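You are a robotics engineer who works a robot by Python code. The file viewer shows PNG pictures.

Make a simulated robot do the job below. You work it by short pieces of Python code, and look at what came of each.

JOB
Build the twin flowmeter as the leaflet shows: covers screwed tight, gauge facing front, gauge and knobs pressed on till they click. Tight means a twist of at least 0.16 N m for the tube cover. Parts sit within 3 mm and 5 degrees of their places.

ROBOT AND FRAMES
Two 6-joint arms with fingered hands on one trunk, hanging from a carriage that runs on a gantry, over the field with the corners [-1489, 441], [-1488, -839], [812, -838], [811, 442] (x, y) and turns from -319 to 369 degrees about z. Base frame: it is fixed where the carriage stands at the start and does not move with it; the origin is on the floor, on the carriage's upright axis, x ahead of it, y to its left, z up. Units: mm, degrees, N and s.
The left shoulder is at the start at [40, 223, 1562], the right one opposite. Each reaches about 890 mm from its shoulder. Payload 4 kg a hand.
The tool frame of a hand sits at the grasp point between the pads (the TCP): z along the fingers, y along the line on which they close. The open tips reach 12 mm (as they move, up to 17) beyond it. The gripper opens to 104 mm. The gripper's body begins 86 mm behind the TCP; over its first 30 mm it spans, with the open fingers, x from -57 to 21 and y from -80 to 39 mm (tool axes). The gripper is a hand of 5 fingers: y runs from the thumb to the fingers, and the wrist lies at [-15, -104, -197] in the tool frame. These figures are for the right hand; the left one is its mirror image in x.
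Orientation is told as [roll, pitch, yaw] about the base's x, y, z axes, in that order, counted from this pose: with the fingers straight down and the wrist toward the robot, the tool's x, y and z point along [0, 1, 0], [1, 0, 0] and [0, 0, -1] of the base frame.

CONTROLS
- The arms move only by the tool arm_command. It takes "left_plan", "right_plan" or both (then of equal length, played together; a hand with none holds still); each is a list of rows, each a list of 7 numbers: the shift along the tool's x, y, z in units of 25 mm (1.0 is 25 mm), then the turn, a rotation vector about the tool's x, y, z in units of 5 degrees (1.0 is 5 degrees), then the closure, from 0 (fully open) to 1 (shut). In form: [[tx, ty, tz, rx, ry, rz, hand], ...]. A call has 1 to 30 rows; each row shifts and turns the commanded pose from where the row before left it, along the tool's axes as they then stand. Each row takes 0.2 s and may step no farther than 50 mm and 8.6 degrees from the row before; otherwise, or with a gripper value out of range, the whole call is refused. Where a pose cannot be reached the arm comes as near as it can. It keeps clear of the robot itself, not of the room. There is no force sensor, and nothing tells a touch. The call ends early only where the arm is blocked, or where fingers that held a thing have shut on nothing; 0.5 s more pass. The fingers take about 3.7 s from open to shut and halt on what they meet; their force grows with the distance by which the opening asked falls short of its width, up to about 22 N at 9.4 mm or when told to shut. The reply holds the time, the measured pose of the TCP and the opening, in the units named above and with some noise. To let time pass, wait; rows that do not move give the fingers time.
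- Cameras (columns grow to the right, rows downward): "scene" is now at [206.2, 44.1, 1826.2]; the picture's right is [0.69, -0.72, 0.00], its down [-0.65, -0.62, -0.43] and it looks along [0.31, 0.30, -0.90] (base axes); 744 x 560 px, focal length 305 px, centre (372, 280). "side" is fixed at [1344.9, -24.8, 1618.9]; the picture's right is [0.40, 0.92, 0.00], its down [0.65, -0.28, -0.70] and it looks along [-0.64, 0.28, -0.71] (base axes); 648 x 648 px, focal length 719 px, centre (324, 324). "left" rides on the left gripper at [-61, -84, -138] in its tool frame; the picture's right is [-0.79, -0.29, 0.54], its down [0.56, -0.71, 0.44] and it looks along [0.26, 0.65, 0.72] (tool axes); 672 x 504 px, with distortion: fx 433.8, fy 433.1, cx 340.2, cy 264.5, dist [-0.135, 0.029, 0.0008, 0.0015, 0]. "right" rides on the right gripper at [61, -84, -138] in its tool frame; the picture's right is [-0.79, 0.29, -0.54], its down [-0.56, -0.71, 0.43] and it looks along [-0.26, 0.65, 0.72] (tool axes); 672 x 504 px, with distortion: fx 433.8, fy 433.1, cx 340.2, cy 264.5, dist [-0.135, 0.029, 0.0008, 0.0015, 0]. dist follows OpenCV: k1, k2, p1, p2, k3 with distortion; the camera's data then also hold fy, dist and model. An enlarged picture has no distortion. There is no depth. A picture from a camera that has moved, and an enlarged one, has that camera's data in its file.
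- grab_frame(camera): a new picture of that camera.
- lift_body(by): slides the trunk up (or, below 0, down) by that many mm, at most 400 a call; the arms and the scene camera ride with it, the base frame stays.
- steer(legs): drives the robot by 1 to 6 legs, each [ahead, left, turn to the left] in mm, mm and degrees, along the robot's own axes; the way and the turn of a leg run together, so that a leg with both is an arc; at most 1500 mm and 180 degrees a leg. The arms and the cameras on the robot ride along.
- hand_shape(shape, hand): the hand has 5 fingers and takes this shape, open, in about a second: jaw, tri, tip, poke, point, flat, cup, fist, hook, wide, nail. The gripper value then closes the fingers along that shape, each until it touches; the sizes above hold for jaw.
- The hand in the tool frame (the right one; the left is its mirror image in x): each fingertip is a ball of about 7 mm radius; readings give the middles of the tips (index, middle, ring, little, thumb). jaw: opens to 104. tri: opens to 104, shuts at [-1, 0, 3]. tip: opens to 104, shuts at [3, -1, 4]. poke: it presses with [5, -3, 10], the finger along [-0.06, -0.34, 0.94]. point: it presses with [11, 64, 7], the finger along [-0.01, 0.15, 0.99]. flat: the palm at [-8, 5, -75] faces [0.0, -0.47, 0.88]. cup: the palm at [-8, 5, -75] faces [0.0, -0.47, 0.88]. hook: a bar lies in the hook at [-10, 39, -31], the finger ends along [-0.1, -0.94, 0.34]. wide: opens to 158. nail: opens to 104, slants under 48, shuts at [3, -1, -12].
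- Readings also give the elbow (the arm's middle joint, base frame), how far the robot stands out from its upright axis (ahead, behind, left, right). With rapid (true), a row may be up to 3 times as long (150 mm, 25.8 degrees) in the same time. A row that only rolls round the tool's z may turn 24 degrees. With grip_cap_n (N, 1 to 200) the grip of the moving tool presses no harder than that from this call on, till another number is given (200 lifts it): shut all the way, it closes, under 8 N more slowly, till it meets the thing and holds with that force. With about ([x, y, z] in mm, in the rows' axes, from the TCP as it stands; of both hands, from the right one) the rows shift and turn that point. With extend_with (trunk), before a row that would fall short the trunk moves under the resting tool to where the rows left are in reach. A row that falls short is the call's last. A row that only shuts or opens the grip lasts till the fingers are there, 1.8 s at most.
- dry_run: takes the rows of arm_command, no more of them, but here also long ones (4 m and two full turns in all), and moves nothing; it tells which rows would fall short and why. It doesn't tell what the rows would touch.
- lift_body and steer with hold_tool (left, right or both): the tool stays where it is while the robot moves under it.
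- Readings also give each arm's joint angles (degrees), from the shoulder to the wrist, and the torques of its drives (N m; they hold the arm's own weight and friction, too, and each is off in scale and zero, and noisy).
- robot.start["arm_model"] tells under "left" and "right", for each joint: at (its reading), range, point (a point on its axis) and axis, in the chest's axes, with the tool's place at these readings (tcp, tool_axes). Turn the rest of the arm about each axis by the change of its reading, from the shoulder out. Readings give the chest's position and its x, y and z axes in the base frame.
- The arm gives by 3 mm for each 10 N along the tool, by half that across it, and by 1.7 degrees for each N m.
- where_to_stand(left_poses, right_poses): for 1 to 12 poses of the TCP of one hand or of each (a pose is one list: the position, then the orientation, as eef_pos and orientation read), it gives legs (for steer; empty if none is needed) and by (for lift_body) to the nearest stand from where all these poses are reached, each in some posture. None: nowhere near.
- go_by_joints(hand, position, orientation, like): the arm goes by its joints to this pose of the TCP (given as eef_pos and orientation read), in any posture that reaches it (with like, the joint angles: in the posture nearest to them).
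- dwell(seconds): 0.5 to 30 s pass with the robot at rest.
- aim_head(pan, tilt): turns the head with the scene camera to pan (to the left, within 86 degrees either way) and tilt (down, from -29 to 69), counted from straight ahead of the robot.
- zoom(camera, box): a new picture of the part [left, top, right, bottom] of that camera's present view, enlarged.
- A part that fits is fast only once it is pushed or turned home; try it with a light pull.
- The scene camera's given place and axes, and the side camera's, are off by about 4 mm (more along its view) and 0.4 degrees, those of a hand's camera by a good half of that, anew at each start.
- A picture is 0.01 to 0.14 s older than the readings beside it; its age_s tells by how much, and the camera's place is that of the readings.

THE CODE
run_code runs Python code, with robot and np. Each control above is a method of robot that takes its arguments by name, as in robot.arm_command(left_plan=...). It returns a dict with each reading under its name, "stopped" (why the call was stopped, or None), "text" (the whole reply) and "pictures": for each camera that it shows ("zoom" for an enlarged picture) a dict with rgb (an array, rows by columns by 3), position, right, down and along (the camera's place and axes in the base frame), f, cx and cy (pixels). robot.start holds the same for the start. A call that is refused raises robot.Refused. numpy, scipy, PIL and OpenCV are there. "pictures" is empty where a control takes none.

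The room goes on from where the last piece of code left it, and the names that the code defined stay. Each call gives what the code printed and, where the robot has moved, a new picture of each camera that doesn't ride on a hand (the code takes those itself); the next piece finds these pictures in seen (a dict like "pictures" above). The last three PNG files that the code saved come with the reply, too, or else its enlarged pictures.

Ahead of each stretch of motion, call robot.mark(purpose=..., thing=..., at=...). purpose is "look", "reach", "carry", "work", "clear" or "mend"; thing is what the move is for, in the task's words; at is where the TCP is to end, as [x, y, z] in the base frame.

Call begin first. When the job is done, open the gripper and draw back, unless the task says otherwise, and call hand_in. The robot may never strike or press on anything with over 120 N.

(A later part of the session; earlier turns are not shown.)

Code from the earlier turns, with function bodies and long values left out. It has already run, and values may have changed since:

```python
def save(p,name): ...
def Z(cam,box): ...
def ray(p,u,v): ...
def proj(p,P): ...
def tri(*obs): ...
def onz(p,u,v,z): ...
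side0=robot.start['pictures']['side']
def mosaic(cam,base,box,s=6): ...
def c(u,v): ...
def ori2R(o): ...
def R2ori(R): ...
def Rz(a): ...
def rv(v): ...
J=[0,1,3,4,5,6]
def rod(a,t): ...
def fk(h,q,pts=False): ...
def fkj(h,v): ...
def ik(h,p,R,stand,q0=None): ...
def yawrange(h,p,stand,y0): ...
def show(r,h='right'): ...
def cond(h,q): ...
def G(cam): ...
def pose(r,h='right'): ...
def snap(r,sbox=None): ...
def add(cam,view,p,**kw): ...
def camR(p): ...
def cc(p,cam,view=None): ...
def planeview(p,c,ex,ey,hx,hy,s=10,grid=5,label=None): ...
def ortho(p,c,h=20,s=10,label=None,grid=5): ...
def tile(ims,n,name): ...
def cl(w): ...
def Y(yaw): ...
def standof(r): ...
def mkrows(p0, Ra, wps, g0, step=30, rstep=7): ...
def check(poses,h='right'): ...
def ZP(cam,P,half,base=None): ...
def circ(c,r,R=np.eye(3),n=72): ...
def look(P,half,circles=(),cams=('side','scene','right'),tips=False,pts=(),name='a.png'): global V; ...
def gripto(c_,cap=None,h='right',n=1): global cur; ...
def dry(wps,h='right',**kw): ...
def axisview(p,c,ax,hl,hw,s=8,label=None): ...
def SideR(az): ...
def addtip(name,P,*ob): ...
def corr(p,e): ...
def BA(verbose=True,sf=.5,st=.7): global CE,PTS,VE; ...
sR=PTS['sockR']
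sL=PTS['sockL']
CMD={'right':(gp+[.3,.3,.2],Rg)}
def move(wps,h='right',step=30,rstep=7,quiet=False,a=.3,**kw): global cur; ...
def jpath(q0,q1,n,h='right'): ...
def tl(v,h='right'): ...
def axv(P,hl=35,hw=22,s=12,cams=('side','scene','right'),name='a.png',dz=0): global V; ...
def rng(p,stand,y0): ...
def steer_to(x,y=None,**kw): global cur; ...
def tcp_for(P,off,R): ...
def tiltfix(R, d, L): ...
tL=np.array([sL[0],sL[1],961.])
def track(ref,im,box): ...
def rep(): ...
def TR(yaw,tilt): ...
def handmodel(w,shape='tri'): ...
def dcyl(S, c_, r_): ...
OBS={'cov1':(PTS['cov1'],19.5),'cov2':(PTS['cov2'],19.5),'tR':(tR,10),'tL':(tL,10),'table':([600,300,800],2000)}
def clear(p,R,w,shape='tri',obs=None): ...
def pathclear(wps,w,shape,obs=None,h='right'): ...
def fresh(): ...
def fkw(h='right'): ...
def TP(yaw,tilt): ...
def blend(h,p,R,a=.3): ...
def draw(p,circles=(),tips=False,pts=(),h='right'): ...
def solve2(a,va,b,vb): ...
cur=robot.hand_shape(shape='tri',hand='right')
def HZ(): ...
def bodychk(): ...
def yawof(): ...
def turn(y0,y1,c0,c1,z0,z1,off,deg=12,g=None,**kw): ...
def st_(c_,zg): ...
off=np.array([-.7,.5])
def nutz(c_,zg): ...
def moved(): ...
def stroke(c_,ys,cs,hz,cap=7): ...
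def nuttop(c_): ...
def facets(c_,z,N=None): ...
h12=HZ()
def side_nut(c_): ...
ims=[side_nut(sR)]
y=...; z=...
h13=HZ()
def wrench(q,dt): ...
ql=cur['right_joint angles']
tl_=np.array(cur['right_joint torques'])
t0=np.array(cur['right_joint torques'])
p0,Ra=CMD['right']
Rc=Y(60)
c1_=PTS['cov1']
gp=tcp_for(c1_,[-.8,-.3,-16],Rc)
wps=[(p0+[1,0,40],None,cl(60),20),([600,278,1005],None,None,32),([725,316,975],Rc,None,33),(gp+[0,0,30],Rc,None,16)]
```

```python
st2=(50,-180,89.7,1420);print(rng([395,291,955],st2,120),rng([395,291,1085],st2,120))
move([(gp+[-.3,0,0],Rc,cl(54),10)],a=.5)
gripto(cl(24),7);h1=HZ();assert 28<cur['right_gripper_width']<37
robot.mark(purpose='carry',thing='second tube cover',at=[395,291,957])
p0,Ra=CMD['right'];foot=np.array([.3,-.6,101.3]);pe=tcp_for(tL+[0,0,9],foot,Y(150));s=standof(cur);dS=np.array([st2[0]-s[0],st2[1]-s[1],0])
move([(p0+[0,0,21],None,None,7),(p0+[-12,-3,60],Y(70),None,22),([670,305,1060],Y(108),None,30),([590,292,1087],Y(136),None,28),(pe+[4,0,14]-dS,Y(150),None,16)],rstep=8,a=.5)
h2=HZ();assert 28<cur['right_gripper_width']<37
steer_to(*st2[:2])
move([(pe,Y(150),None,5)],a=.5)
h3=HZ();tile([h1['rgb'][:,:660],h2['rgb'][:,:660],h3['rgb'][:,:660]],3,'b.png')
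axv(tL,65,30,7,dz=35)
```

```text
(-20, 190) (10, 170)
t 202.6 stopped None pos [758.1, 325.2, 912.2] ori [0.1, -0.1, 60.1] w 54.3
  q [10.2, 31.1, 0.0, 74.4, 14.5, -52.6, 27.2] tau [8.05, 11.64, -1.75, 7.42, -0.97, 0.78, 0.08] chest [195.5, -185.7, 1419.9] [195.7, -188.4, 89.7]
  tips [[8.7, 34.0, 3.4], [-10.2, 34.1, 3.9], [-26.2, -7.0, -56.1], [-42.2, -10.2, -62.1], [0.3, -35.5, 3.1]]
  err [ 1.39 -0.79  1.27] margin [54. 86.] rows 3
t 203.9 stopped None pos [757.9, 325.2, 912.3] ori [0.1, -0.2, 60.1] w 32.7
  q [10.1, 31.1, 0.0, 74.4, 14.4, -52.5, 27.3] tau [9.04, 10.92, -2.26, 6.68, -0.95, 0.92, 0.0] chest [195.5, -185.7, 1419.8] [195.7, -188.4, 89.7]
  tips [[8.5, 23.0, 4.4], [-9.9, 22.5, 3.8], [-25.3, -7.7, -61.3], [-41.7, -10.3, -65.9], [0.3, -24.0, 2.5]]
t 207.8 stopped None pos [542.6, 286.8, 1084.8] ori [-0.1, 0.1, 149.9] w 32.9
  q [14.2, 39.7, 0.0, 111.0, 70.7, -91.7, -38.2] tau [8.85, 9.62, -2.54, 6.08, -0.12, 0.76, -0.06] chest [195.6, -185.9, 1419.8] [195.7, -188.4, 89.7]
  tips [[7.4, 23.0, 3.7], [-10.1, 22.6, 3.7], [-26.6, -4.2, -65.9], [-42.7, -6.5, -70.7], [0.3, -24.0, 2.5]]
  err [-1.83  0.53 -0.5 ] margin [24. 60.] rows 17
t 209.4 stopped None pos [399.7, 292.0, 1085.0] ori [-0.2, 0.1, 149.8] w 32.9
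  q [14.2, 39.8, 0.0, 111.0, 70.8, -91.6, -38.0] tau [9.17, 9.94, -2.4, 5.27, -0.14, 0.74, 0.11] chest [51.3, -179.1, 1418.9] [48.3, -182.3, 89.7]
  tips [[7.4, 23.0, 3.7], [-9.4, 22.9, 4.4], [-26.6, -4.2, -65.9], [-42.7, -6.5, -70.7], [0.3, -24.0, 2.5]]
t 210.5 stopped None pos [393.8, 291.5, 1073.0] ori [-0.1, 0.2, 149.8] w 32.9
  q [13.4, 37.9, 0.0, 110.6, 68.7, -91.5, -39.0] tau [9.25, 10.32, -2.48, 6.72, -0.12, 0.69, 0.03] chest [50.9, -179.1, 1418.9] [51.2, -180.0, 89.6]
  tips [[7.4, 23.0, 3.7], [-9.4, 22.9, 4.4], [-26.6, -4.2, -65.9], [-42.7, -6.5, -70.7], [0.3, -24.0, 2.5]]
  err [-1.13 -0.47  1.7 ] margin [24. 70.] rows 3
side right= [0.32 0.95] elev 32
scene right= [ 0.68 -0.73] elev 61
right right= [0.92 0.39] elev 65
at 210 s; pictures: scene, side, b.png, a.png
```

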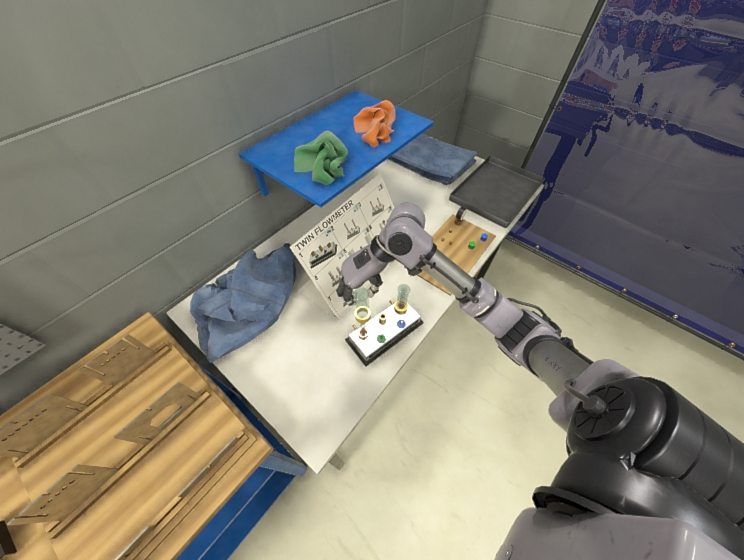

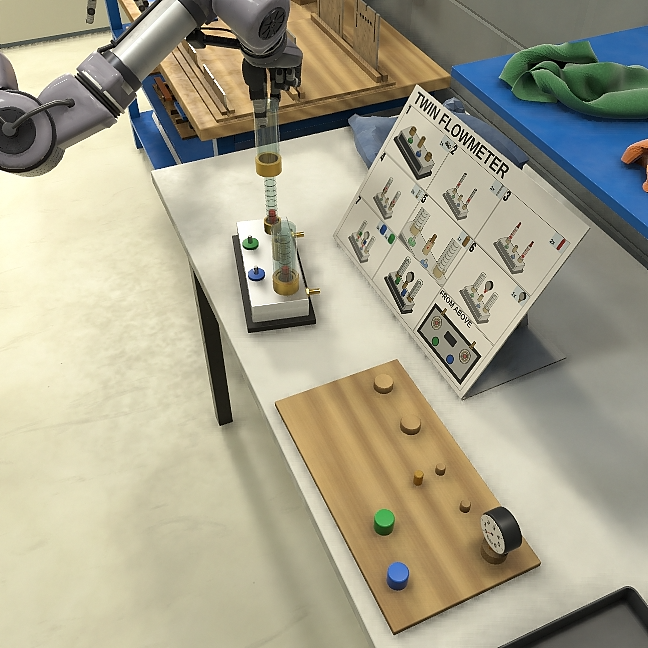

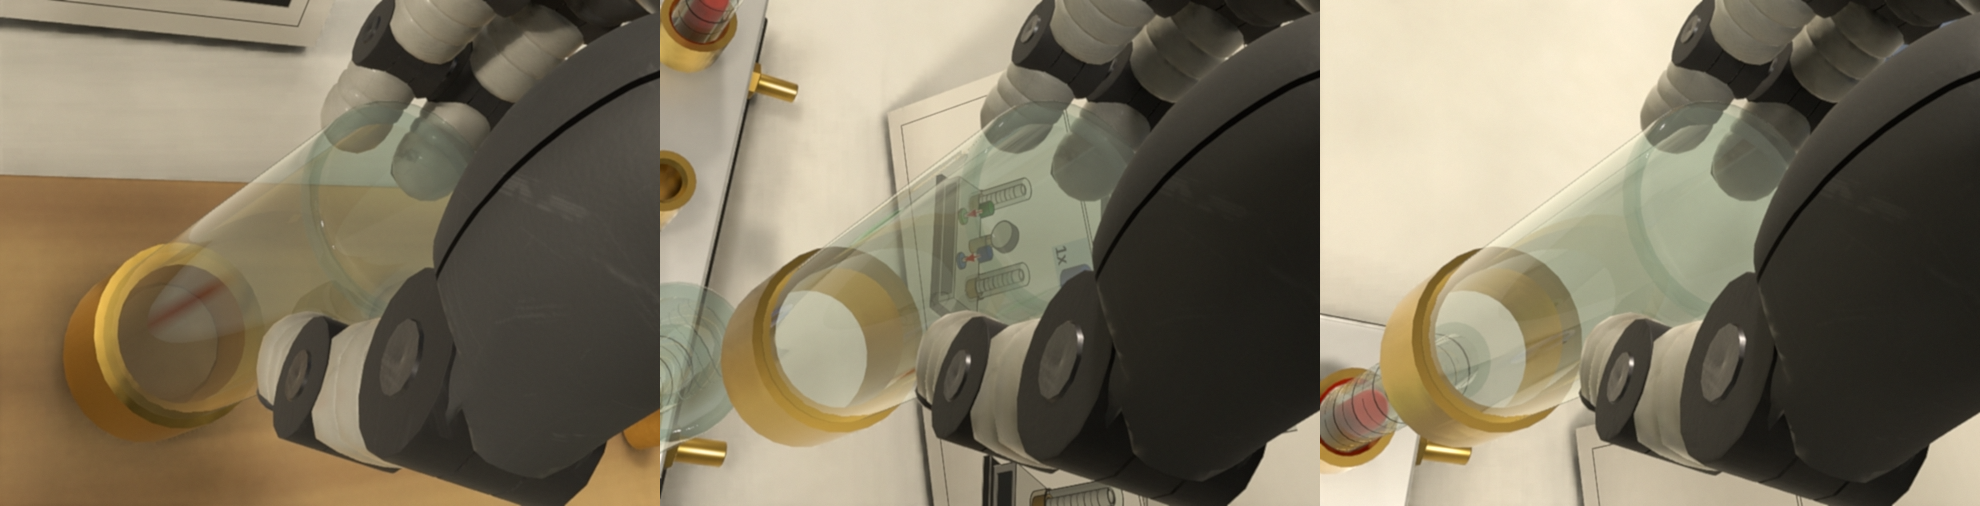

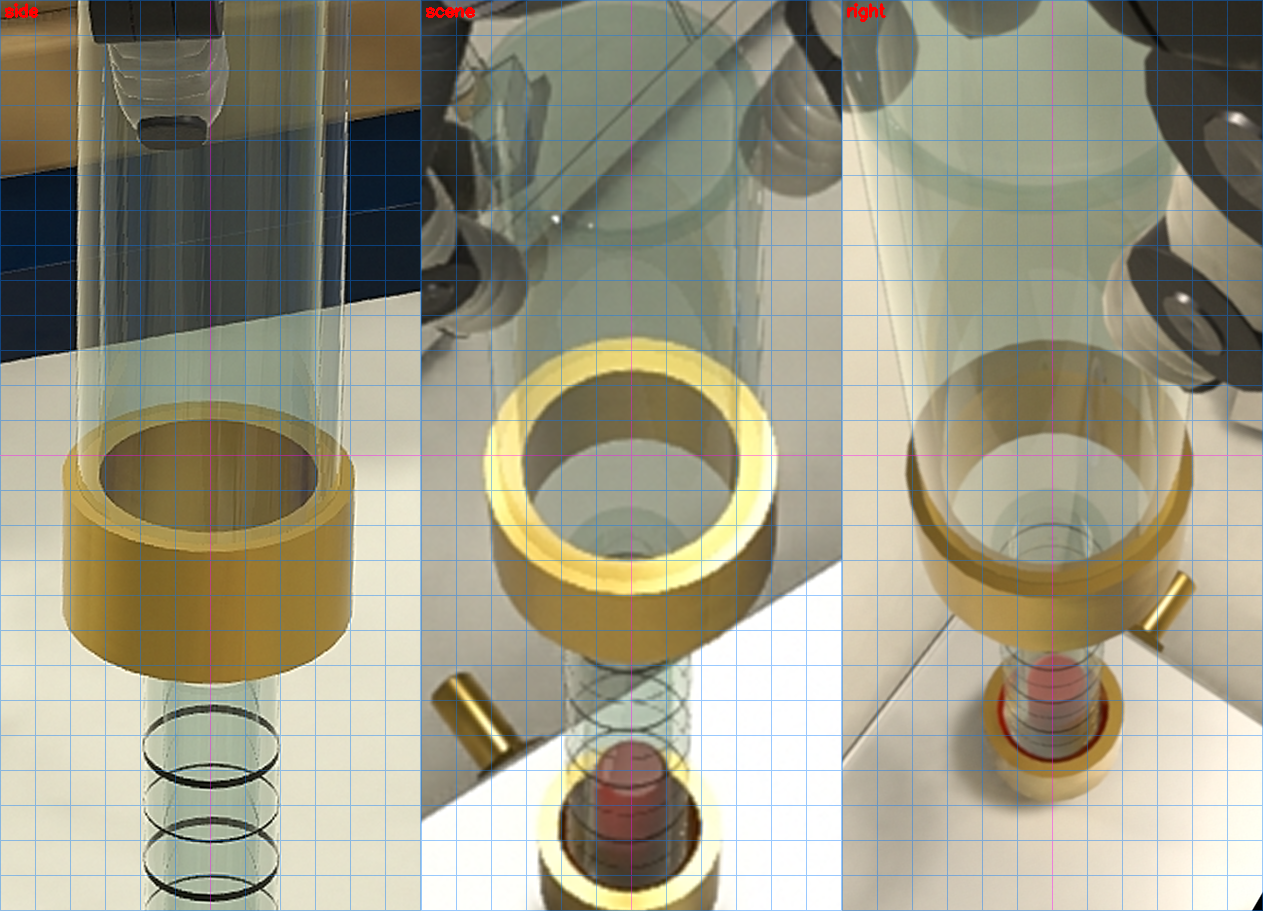

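```python
p0,Ra=CMD['right'];Rv=tiltfix(Ra,[-1.3,1.2],115)
foot=Ra.T@(np.r_[tL[:2]+[0,-.4],p0[2]-101.3]-p0);print(foot)
Re=Rz(35)@Rv;pe=tcp_for(sL+[1.2,0,5],foot,Re)
move([(tcp_for(tL+[0,0,-10],foot,Rv),Rv,None,10),(pe+[0,0,8],Re,None,12),(pe,Re,None,4)],a=.3)
axv(sL,40,26,12,dz=12);print(nutz(sL,873))
```

```text
[  0.42  -1.19 101.3 ]
t 213.0 stopped None pos [396.3, 291.7, 976.7] ori [-0.4, -0.9, -175.0] w 32.9
  q [22.4, 25.6, 0.0, 84.6, 64.6, -108.3, -85.5] tau [10.76, 7.49, -3.22, 7.38, 0.09, 0.01, 0.06] chest [50.9, -179.1, 1418.9] [51.2, -180.0, 89.6]
  tips [[7.4, 23.0, 3.7], [-9.4, 22.9, 4.4], [-26.6, -4.2, -65.9], [-42.7, -6.5, -70.7], [0.3, -24.0, 2.5]]
  err [-0.36  0.28  0.65] margin [ 6. 73.] rows 10
side right= [0.32 0.95] elev 37
scene right= [ 0.68 -0.73] elev 65
right right= [0.5  0.87] elev 65
875.59
at 213 s; pictures: scene, side, a.png
```

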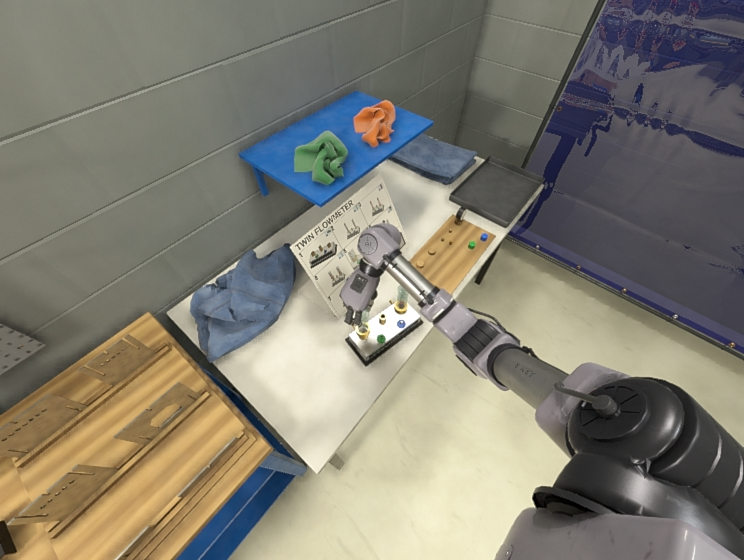

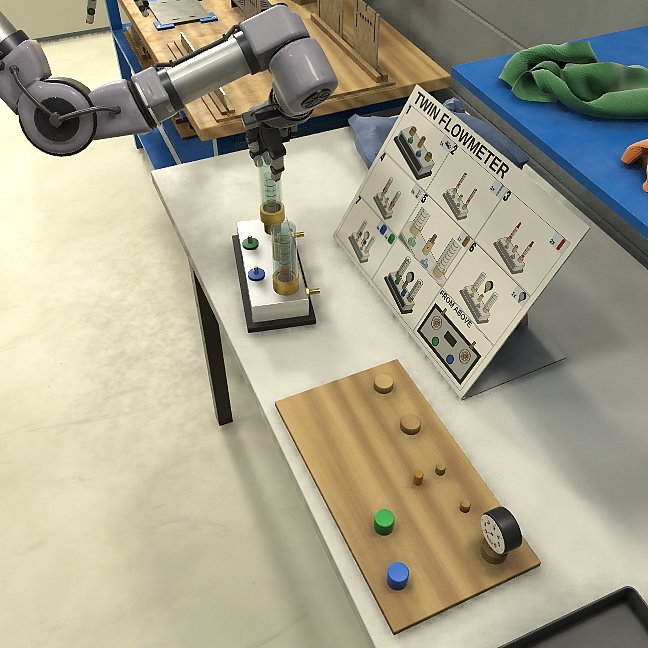

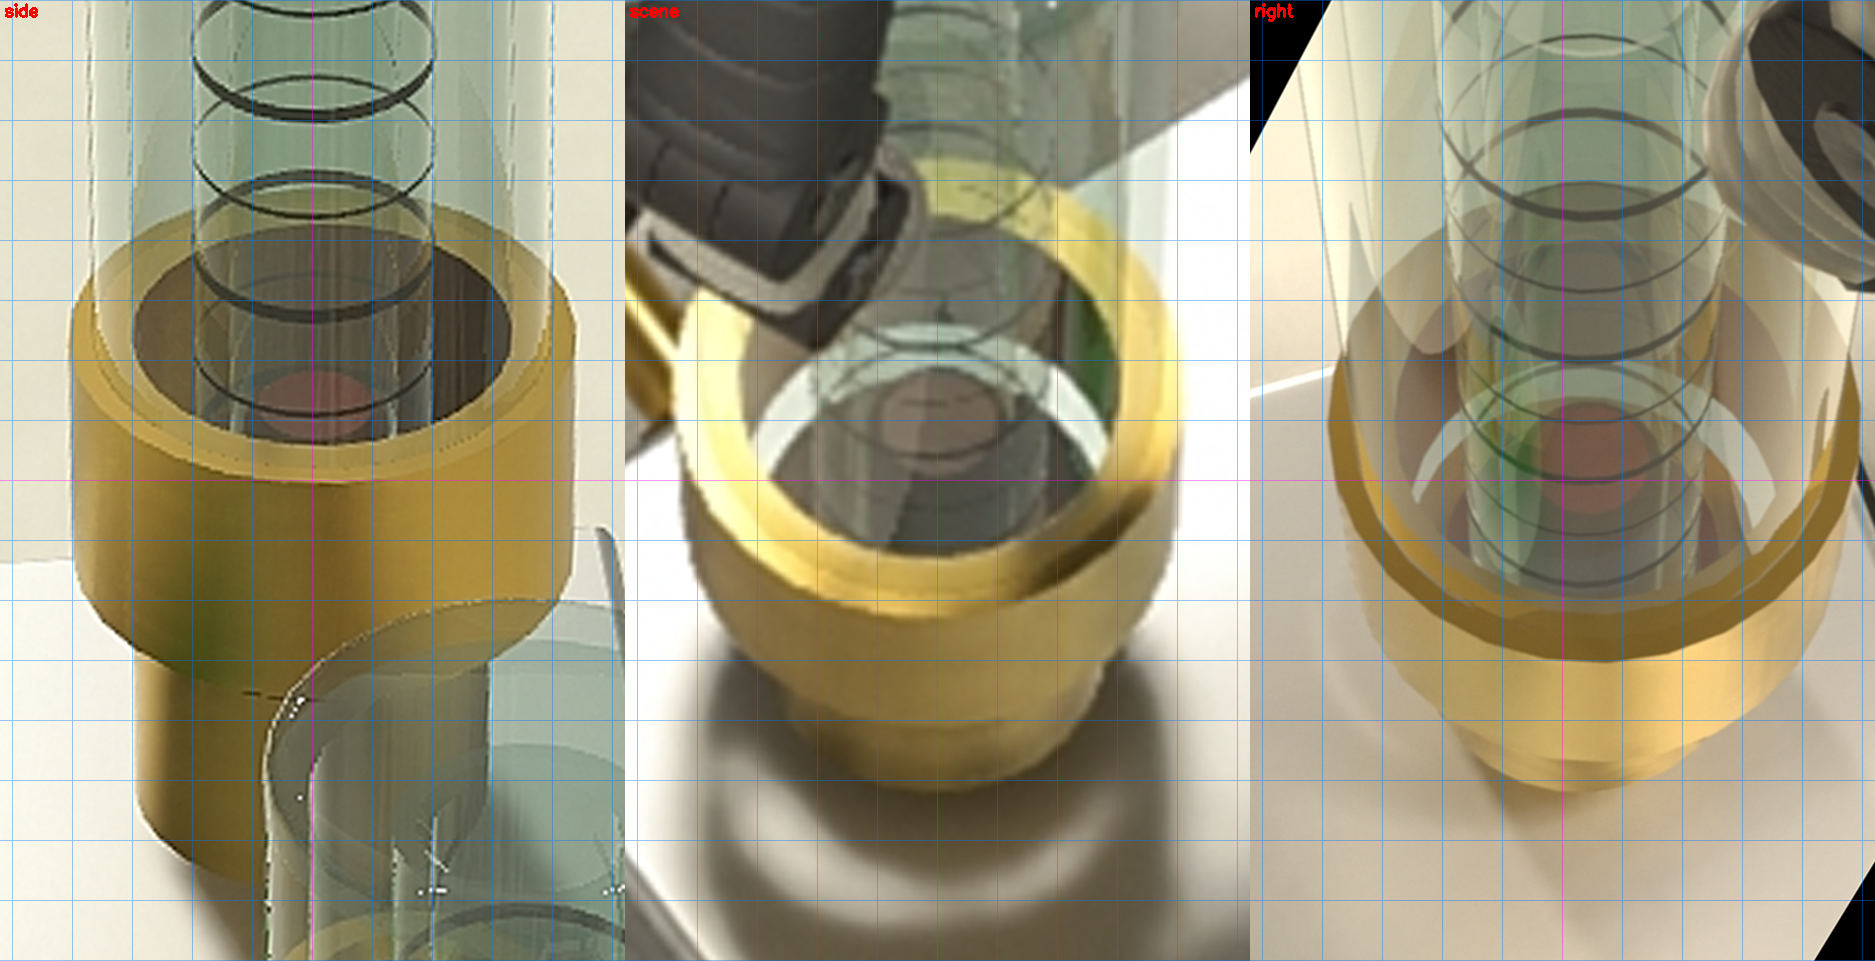

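```python
def nz(c_,zg): return round(nutz(c_,zg+22.2-4.5)-22.2,2)
z0=nz(sL,875.5);print(z0);p0,Ra=CMD['right'];p0=p0+[-.3,-.85,0]
move([(p0-[0,0,3],None,None,1.6),(p0-[0,0,10],None,None,2.4)],a=0,quiet=True);z=nz(sL,z0-10+.5);print(z,z-(z0-10),cur['right_eef_pos'],cur['right_joint torques'])
assert abs(z-(z0-10))<1.6 and cur['right_eef_pos'][2]-CMD['right'][0][2]<2.5
d=z-856.7+2.2
move([(CMD['right'][0]-[0,0,d],None,None,2.8)],a=0,quiet=True);print(nz(sL,856.7),cur['right_eef_pos'],CMD['right'][0],cur['right_joint torques'])
axv(sL,65,30,7,dz=40)
```

```text
874.93
864.86 -0.06999999999993634 [396.4, 290.6, 966.5] [10.07, 8.37, -3.12, 7.02, 0.14, 0.03, 0.06]
856.32 [395.1, 290.0, 958.7] [396.57 290.72 955.82] [8.45, 6.33, -2.06, 5.86, 0.0, 0.07, 0.01]
side right= [0.32 0.95] elev 36
scene right= [ 0.68 -0.73] elev 64
right right= [0.52 0.85] elev 61
at 215 s; pictures: scene, side, a.png
```

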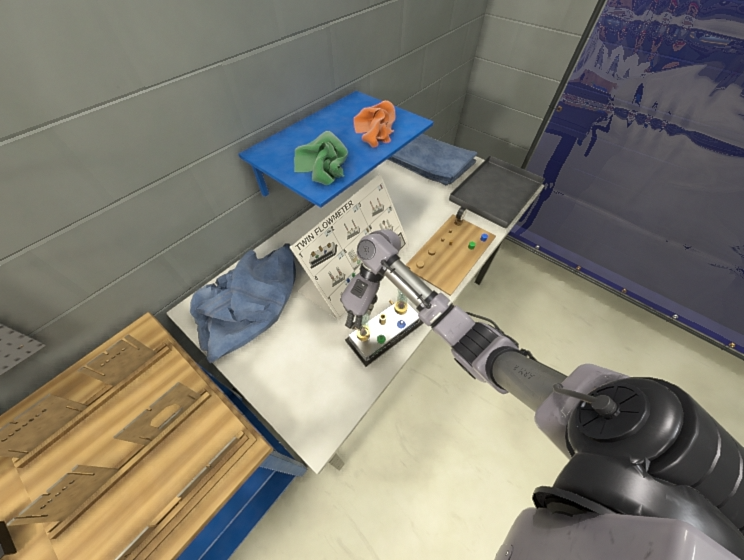

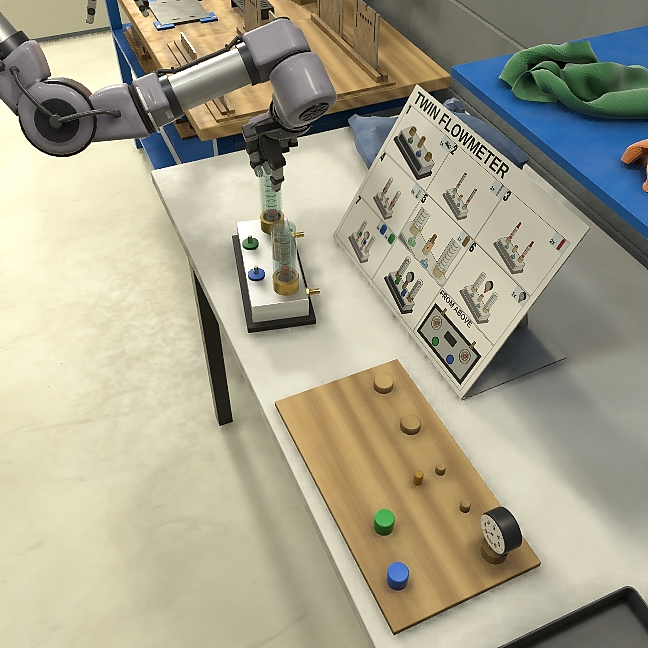

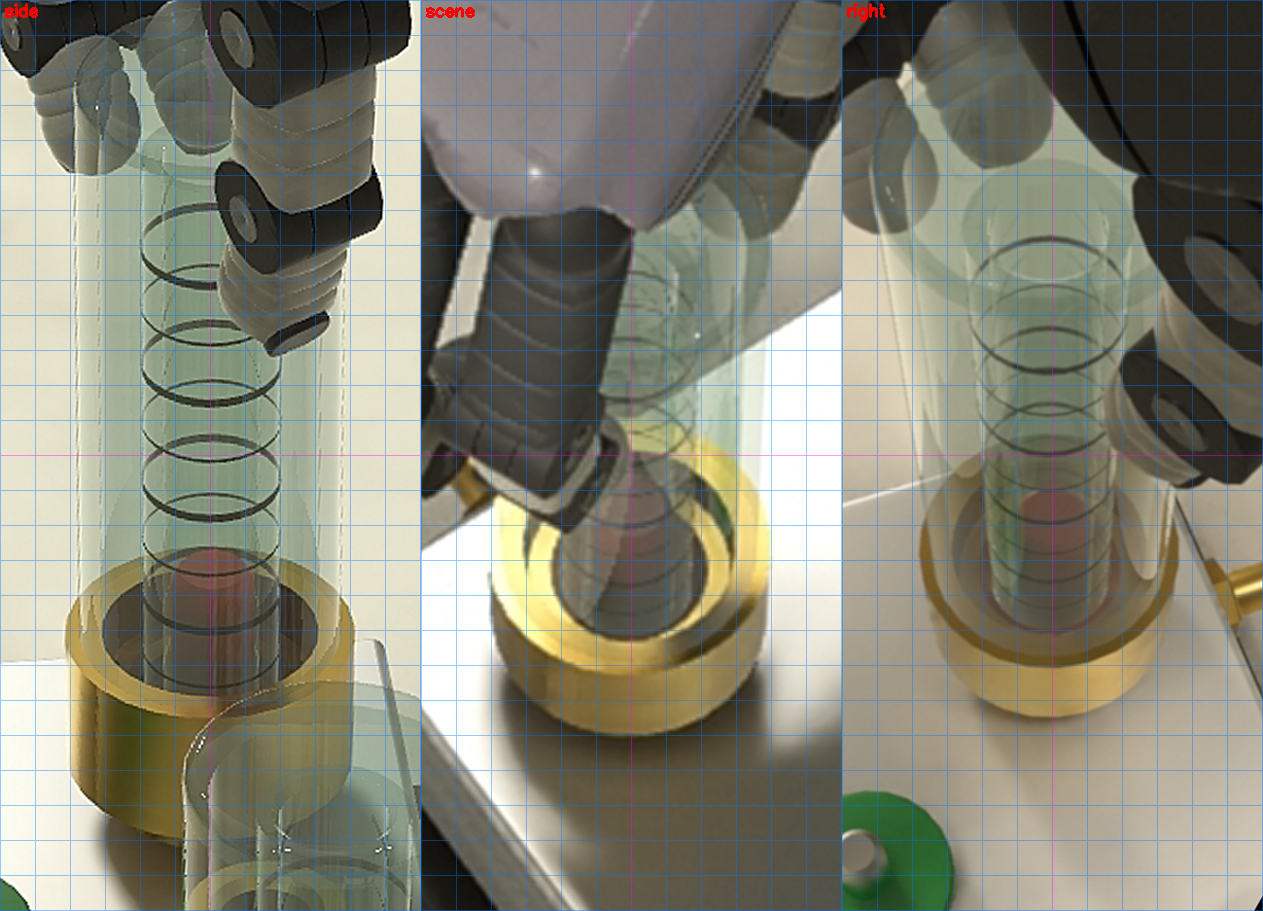

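```python
import inspect
def stL(): print('t',cur['clock'],'yaw',cur['right_orientation'],'pos',cur['right_eef_pos'],'cmd',CMD['right'][0],'w',cur['right_gripper_width'],'nut',nz(sL,854),'\n   tau',cur['right_joint torques'],bodychk(),np.array(cur['right_fingertips'])[[0,1,4]].tolist())
print(off);stL()
robot.mark(purpose='work',thing='left tube cover',at=[396,291,955])
turn(185,100,[395.9,291.3],sL,955.9,955.5,off,deg=8);stL()
look(np.r_[sL[:2],905],75,cams=('side','scene','right'))
```

```text
[-0.7  0.5]
t 215.5 yaw [-0.5, -0.9, -175.1] pos [395.1, 290.0, 958.7] cmd [396.57 290.72 955.82] w 32.0 nut 856.24 
   tau [8.45, 6.33, -2.06, 5.86, 0.0, 0.07, 0.01] {'green': (0.1, -0.1), 'cornerFR': (0.1, 0.0), 'nipR': (-0.1, 0.1)} [[7.1, 22.1, 4.8], [-9.6, 22.1, 3.0], [0.6, -24.3, 2.9]]
t 218.1 yaw [0.1, 0.0, 100.2] pos [394.4, 291.0, 957.8] cmd [394.7 290.8 955.5] w 31.7 nut 855.85 
   tau [5.7, 4.64, -2.6, 7.59, -0.23, 0.16, 0.06] {'green': (-0.1, -0.1), 'cornerFR': (0.1, 0.0), 'nipR': (-0.1, 0.1)} [[7.1, 22.1, 4.8], [-10.2, 23.4, 5.2], [0.7, -24.2, 2.4]]
at 218 s; pictures: scene, side, a.png
```

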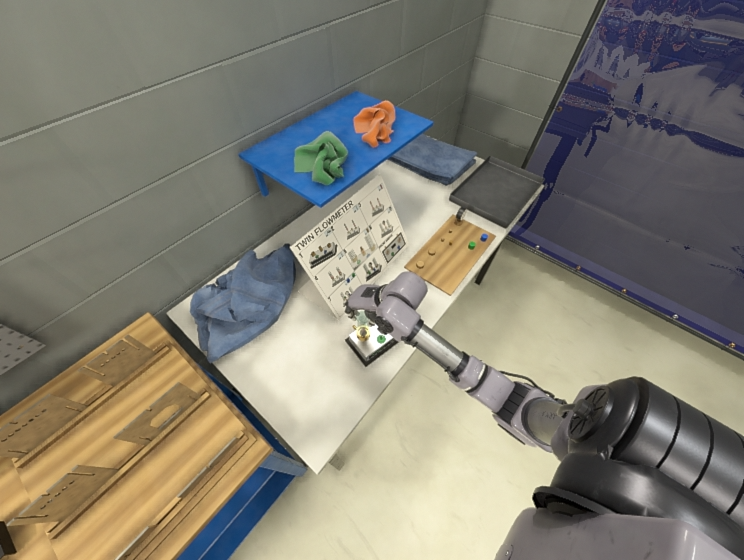

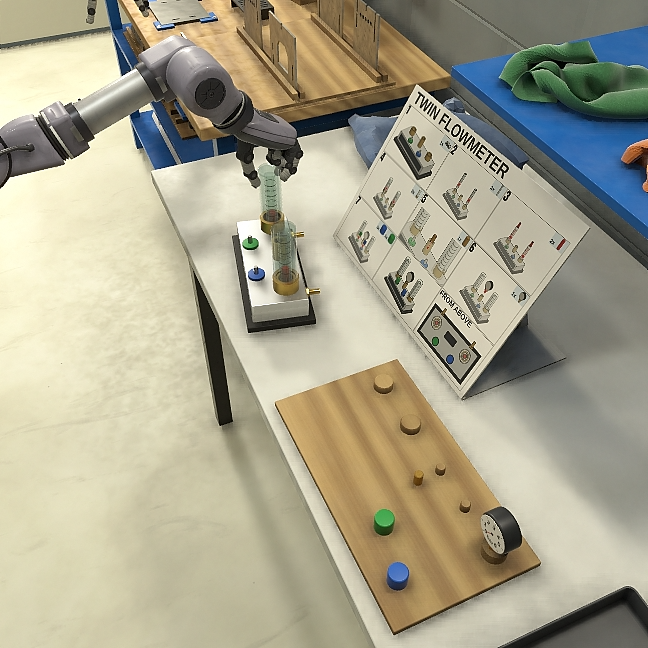

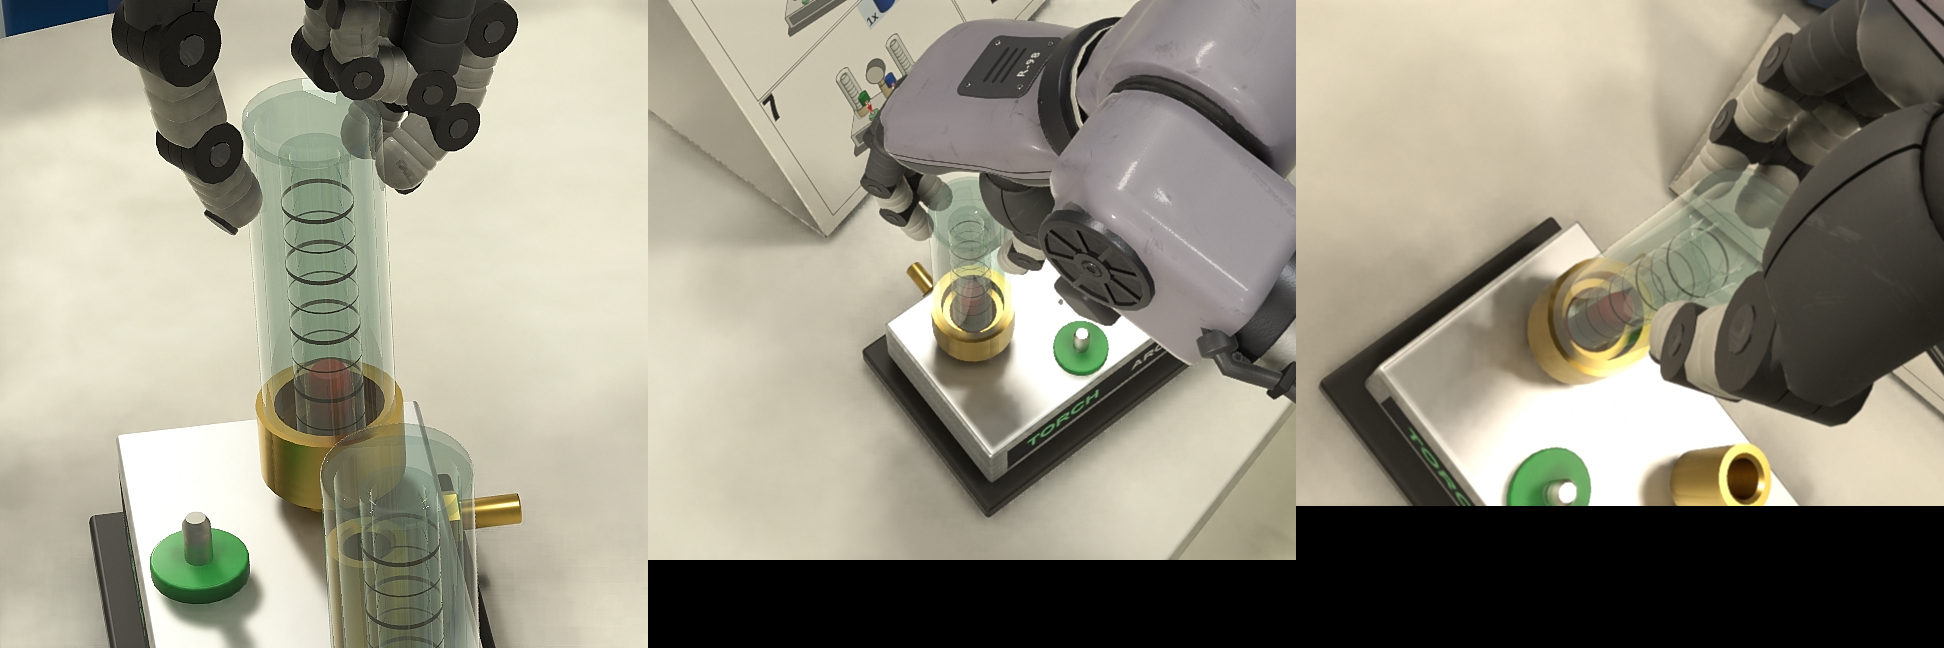

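```python
OBS.pop('cov1',None);OBS['tL']=(np.r_[sL[:2],968.],19.5)
turn(100,-15,sL,sL,955.5,855.85-.64+.3+100.2,off,deg=12.6);stL()
def regripL():
    z=nz(sL,854)+.3
    robot.mark(purpose='work',thing='left tube cover',at=[395,291,round(z+100)])
    gripto(cl(50));turn(-15,185,sL,sL[:2]+[.8,-.2],CMD['right'][0][2],z+100.5,off,deg=20);gripto(cl(24),7)
def strokeL(y0=185,y1=-15,deg=12.6):
    z=nz(sL,854);exp=(y0-y1)/180
    turn(y0,y1,sL[:2]+([.8,-.2] if y0==185 else [0,0]),sL,CMD['right'][0][2],z+.3-exp+100.2,off,deg=deg);stL()
    z2=nz(sL,854);print('   turned %.0f of %.0f'%((z-z2)*180,exp*180));return (z-z2)*180>exp*180-30 and not moved()
if nz(sL,854)<855.5:
    regripL();print(strokeL())
look(np.r_[sL[:2],905],75,cams=('side','scene','right'))
```

```text
t 220.6 yaw [0.1, -0.2, -15.1] pos [396.3, 293.1, 958.1] cmd [395.   292.22 955.71] w 30.9 nut 855.2 
   tau [8.98, -2.53, -2.77, 5.97, -0.86, -1.07, -0.04] {'green': (0.1, 0.1), 'cornerFR': (0.1, 0.0), 'nipR': (-0.1, 0.1)} [[7.9, 23.2, 3.3], [-10.2, 22.7, 2.9], [0.7, -24.3, 3.0]]
t 222.1 stopped None pos [393.4, 291.4, 956.8] ori [-0.4, -0.1, -14.9] w 49.6
  q [19.1, -5.3, 0.0, 78.4, -42.0, -105.6, 97.6] tau [9.69, 0.2, -2.88, 6.73, -1.15, -0.08, -0.02] chest [50.9, -179.0, 1418.9] [51.2, -180.0, 89.6]
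  tips [[7.9, 31.4, 3.8], [-9.6, 32.3, 4.1], [-25.7, -7.1, -55.8], [-42.0, -10.0, -62.1], [-0.2, -32.8, 3.5]]
t 227.3 stopped None pos [396.6, 289.8, 956.4] ori [-0.2, 0.0, -175.0] w 32.2
  q [22.0, 24.1, 0.0, 82.0, 61.5, -107.0, -88.1] tau [10.98, 7.94, -2.79, 6.97, 0.26, -0.21, 0.04] chest [50.9, -179.1, 1418.9] [51.2, -180.0, 89.6]
  tips [[6.6, 22.6, 4.4], [-10.6, 22.3, 4.6], [-28.0, -5.8, -65.2], [-41.9, -9.3, -68.1], [-0.2, -23.8, 3.3]]
t 231.1 yaw [0.3, 0.0, -14.8] pos [395.8, 292.8, 955.2] cmd [395.   292.22 954.59] w 30.9 nut 854.09 
   tau [9.28, -0.92, -2.35, 6.55, -1.2, -1.74, 0.03] {'green': (0.1, 0.1), 'cornerFR': (0.1, 0.0), 'nipR': (-0.1, 0.1)} [[8.0, 21.7, 4.3], [-10.6, 22.3, 4.6], [1.1, -24.4, 3.3]]
   turned 200 of 200
True
at 231 s; pictures: scene, side, a.png
```

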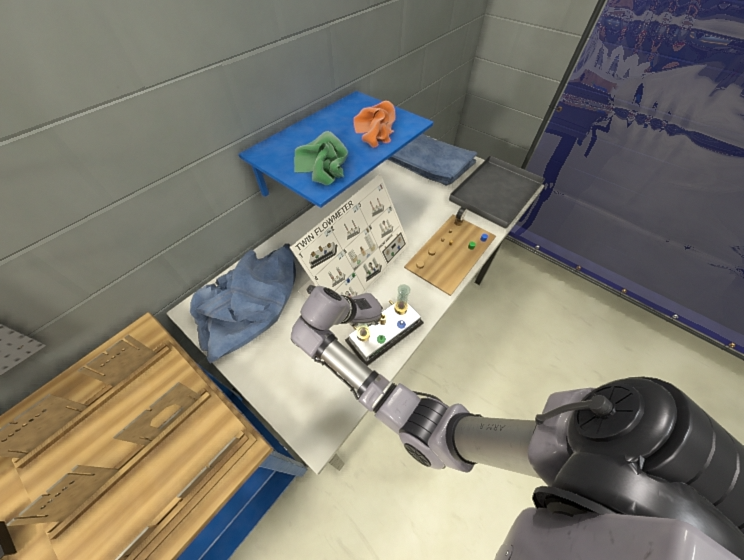

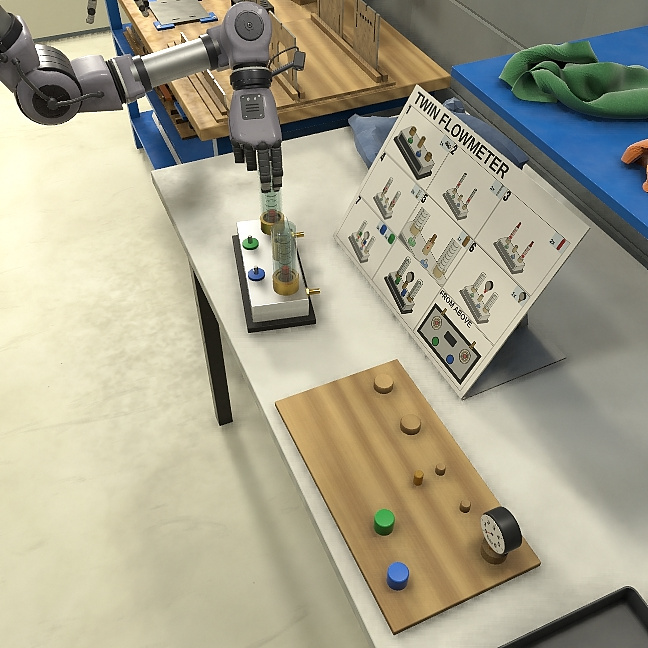

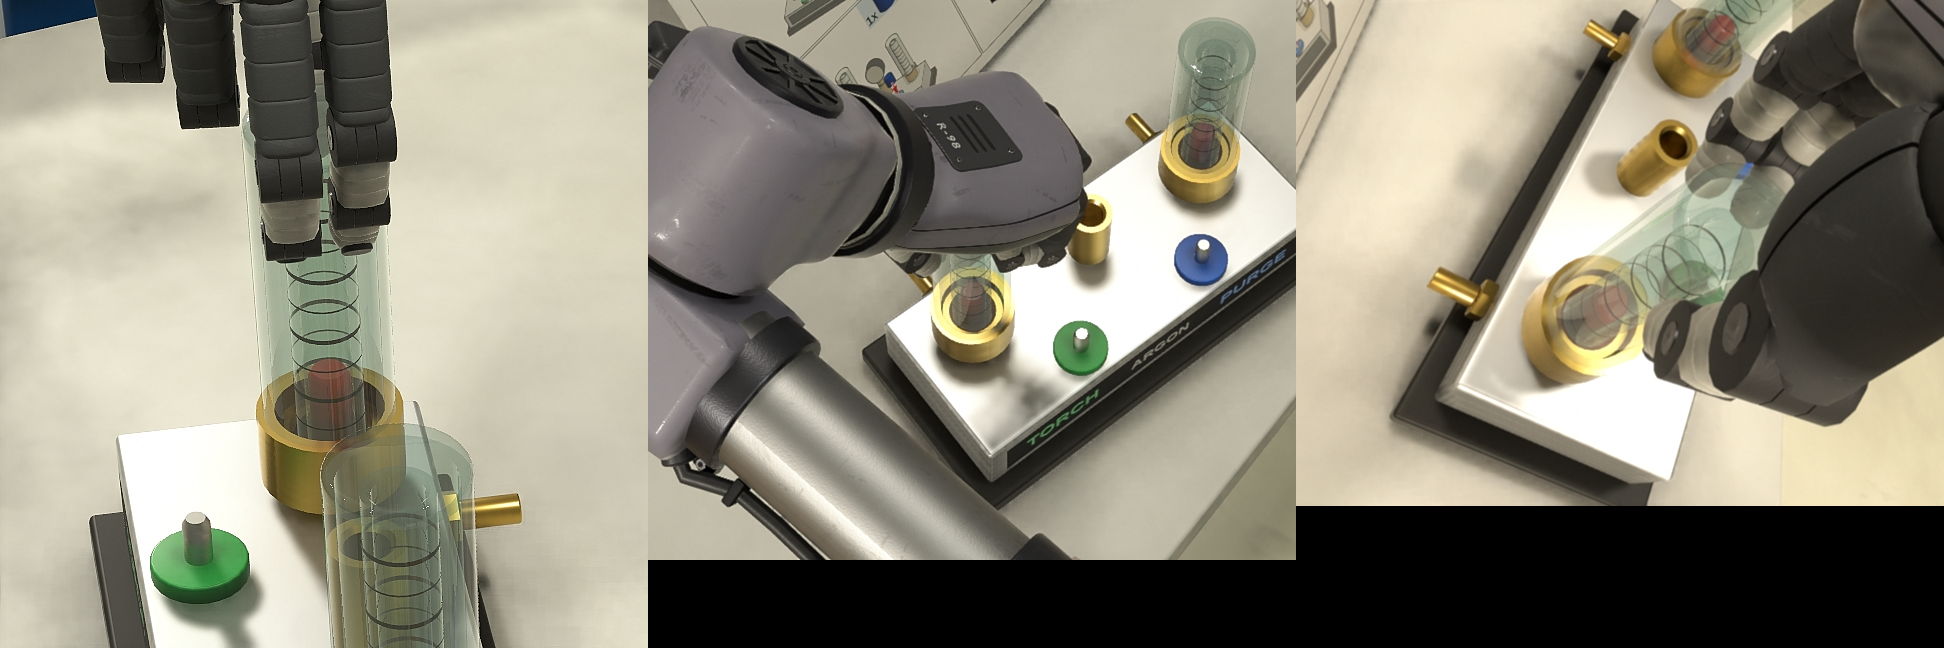

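```python
cA=sL[:2]+[.8,-.2];cB=sL[:2]+[1.1,0]
def regripL():
    z=nz(sL,853)+.3
    robot.mark(purpose='work',thing='left tube cover',at=[395,291,round(z+100)])
    gripto(cl(50));turn(-15,185,cB,cA,CMD['right'][0][2],z+100.5,off,deg=20);gripto(cl(24),7)
def cat(y): return cA+(cB-cA)*(185-y)/200
def strokeL(y0=185,y1=-15,deg=12.6):
    z=nz(sL,853);exp=(y0-y1)/180
    turn(y0,y1,cat(y0),cat(y1),CMD['right'][0][2],z+.3-exp+100.2,off,deg=deg);stL()
    z2=nz(sL,853);print('   turned %.0f of %.0f'%((z-z2)*180,exp*180));return (z-z2)*180>exp*180-30 and not moved()
for i in range(3):
    regripL()
    if not strokeL():break
look(np.r_[sL[:2],905],75,cams=('side','scene','right'))
```

```text
t 232.7 stopped None pos [394.7, 289.4, 956.0] ori [-0.4, -0.2, -15.0] w 49.7
  q [18.8, -5.2, 0.0, 78.6, -42.0, -105.4, 97.6] tau [10.53, 0.57, -2.29, 7.01, -1.21, -0.06, 0.12] chest [50.9, -179.0, 1418.9] [51.2, -180.0, 89.6]
  tips [[8.3, 32.5, 4.5], [-8.8, 32.3, 4.2], [-26.1, -7.3, -54.1], [-42.3, -9.0, -61.7], [0.9, -32.6, 3.1]]
t 236.5 stopped None pos [396.1, 289.3, 954.8] ori [0.0, 0.1, -175.0] w 29.5
  q [22.0, 24.0, 0.0, 81.7, 61.3, -106.9, -88.3] tau [10.92, 6.97, -2.62, 6.84, 0.11, -0.02, 0.03] chest [50.9, -179.0, 1418.9] [51.2, -180.0, 89.6]
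  tips [[7.5, 22.6, 4.0], [-10.0, 21.1, 4.4], [-26.3, -6.8, -60.1], [-43.1, -11.1, -64.9], [0.6, -24.0, 3.3]]
t 240.2 yaw [-0.1, -0.3, -15.1] pos [394.8, 292.6, 952.9] cmd [396.1  292.22 953.48] w 29.0 nut 852.95 
   tau [9.49, 0.12, -2.85, 6.06, -1.16, -1.82, -0.18] {'green': (0.1, 0.1), 'cornerFR': (0.1, 0.0), 'nipR': (-0.1, 0.1)} [[8.8, 23.1, 4.2], [-10.0, 21.1, 4.4], [0.5, -23.4, 3.5]]
   turned 205 of 200
t 241.6 stopped None pos [394.1, 290.6, 955.0] ori [-0.2, -0.2, -14.8] w 49.5
  q [18.8, -5.1, 0.0, 78.3, -41.8, -105.1, 97.8] tau [9.92, 0.26, -2.24, 6.66, -1.12, -0.19, 0.05] chest [50.4, -178.6, 1420.5] [51.2, -180.0, 89.6]
  tips [[8.2, 33.2, 4.6], [-10.3, 32.4, 4.0], [-26.4, -6.8, -55.8], [-41.6, -10.6, -63.0], [0.2, -32.8, 2.9]]
t 245.3 stopped None pos [395.4, 289.5, 953.2] ori [0.1, -0.1, -175.1] w 30.4
  q [22.2, 23.9, 0.0, 81.2, 61.2, -106.8, -88.5] tau [11.16, 8.08, -2.7, 7.34, 0.21, -0.04, 0.0] chest [51.1, -179.8, 1419.5] [51.2, -180.0, 89.6]
  tips [[6.4, 21.5, 3.9], [-10.4, 21.4, 4.1], [-26.1, -6.7, -60.5], [-41.4, -9.8, -66.6], [0.2, -24.5, 2.8]]
t 249.1 yaw [0.2, 0.0, -15.1] pos [396.5, 291.5, 951.3] cmd [396.1  292.22 952.36] w 33.0 nut 851.84 
   tau [9.98, -0.54, -2.88, 7.45, -1.42, -1.48, -0.07] {'green': (0.1, 0.1), 'cornerFR': (0.1, 0.1), 'nipR': (-0.1, 0.1)} [[6.4, 21.5, 3.9], [-10.0, 21.8, 2.2], [1.0, -25.2, 2.8]]
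   turned 202 of 200
t 250.7 stopped None pos [394.1, 292.0, 951.3] ori [-0.1, 0.2, -14.9] w 50.0
  q [18.9, -4.9, 0.0, 77.9, -41.5, -104.8, 98.2] tau [10.11, 0.16, -2.48, 6.95, -1.16, -0.16, -0.02] chest [51.1, -179.7, 1419.5] [51.2, -180.0, 89.6]
  tips [[7.9, 32.6, 3.8], [-10.1, 32.0, 4.2], [-26.4, -8.2, -56.3], [-42.2, -9.2, -62.3], [-0.1, -33.3, 2.4]]
t 254.6 stopped None pos [395.3, 290.7, 952.4] ori [0.1, -0.1, -174.8] w 32.4
  q [22.2, 23.8, 0.0, 81.0, 61.1, -106.8, -88.8] tau [10.65, 7.7, -2.94, 7.32, 0.05, -0.19, 0.11] chest [51.1, -179.7, 1419.5] [51.2, -180.0, 89.6]
  tips [[7.7, 22.1, 4.7], [-10.6, 23.0, 3.3], [-25.5, -6.8, -59.4], [-42.5, -9.4, -64.9], [0.2, -24.0, 3.4]]
t 258.3 yaw [-0.3, -0.2, -15.2] pos [396.8, 292.9, 951.3] cmd [396.1  292.22 951.24] w 33.3 nut 850.74 
   tau [9.27, 0.28, -2.45, 6.32, -1.09, -1.27, 0.0] {'green': (0.1, 0.1), 'cornerFR': (0.1, 0.0), 'nipR': (-0.1, 0.1)} [[7.7, 22.1, 4.7], [-9.7, 21.9, 3.4], [-1.2, -24.5, 2.2]]
   turned 200 of 200
at 258 s; pictures: scene, side, a.png
```

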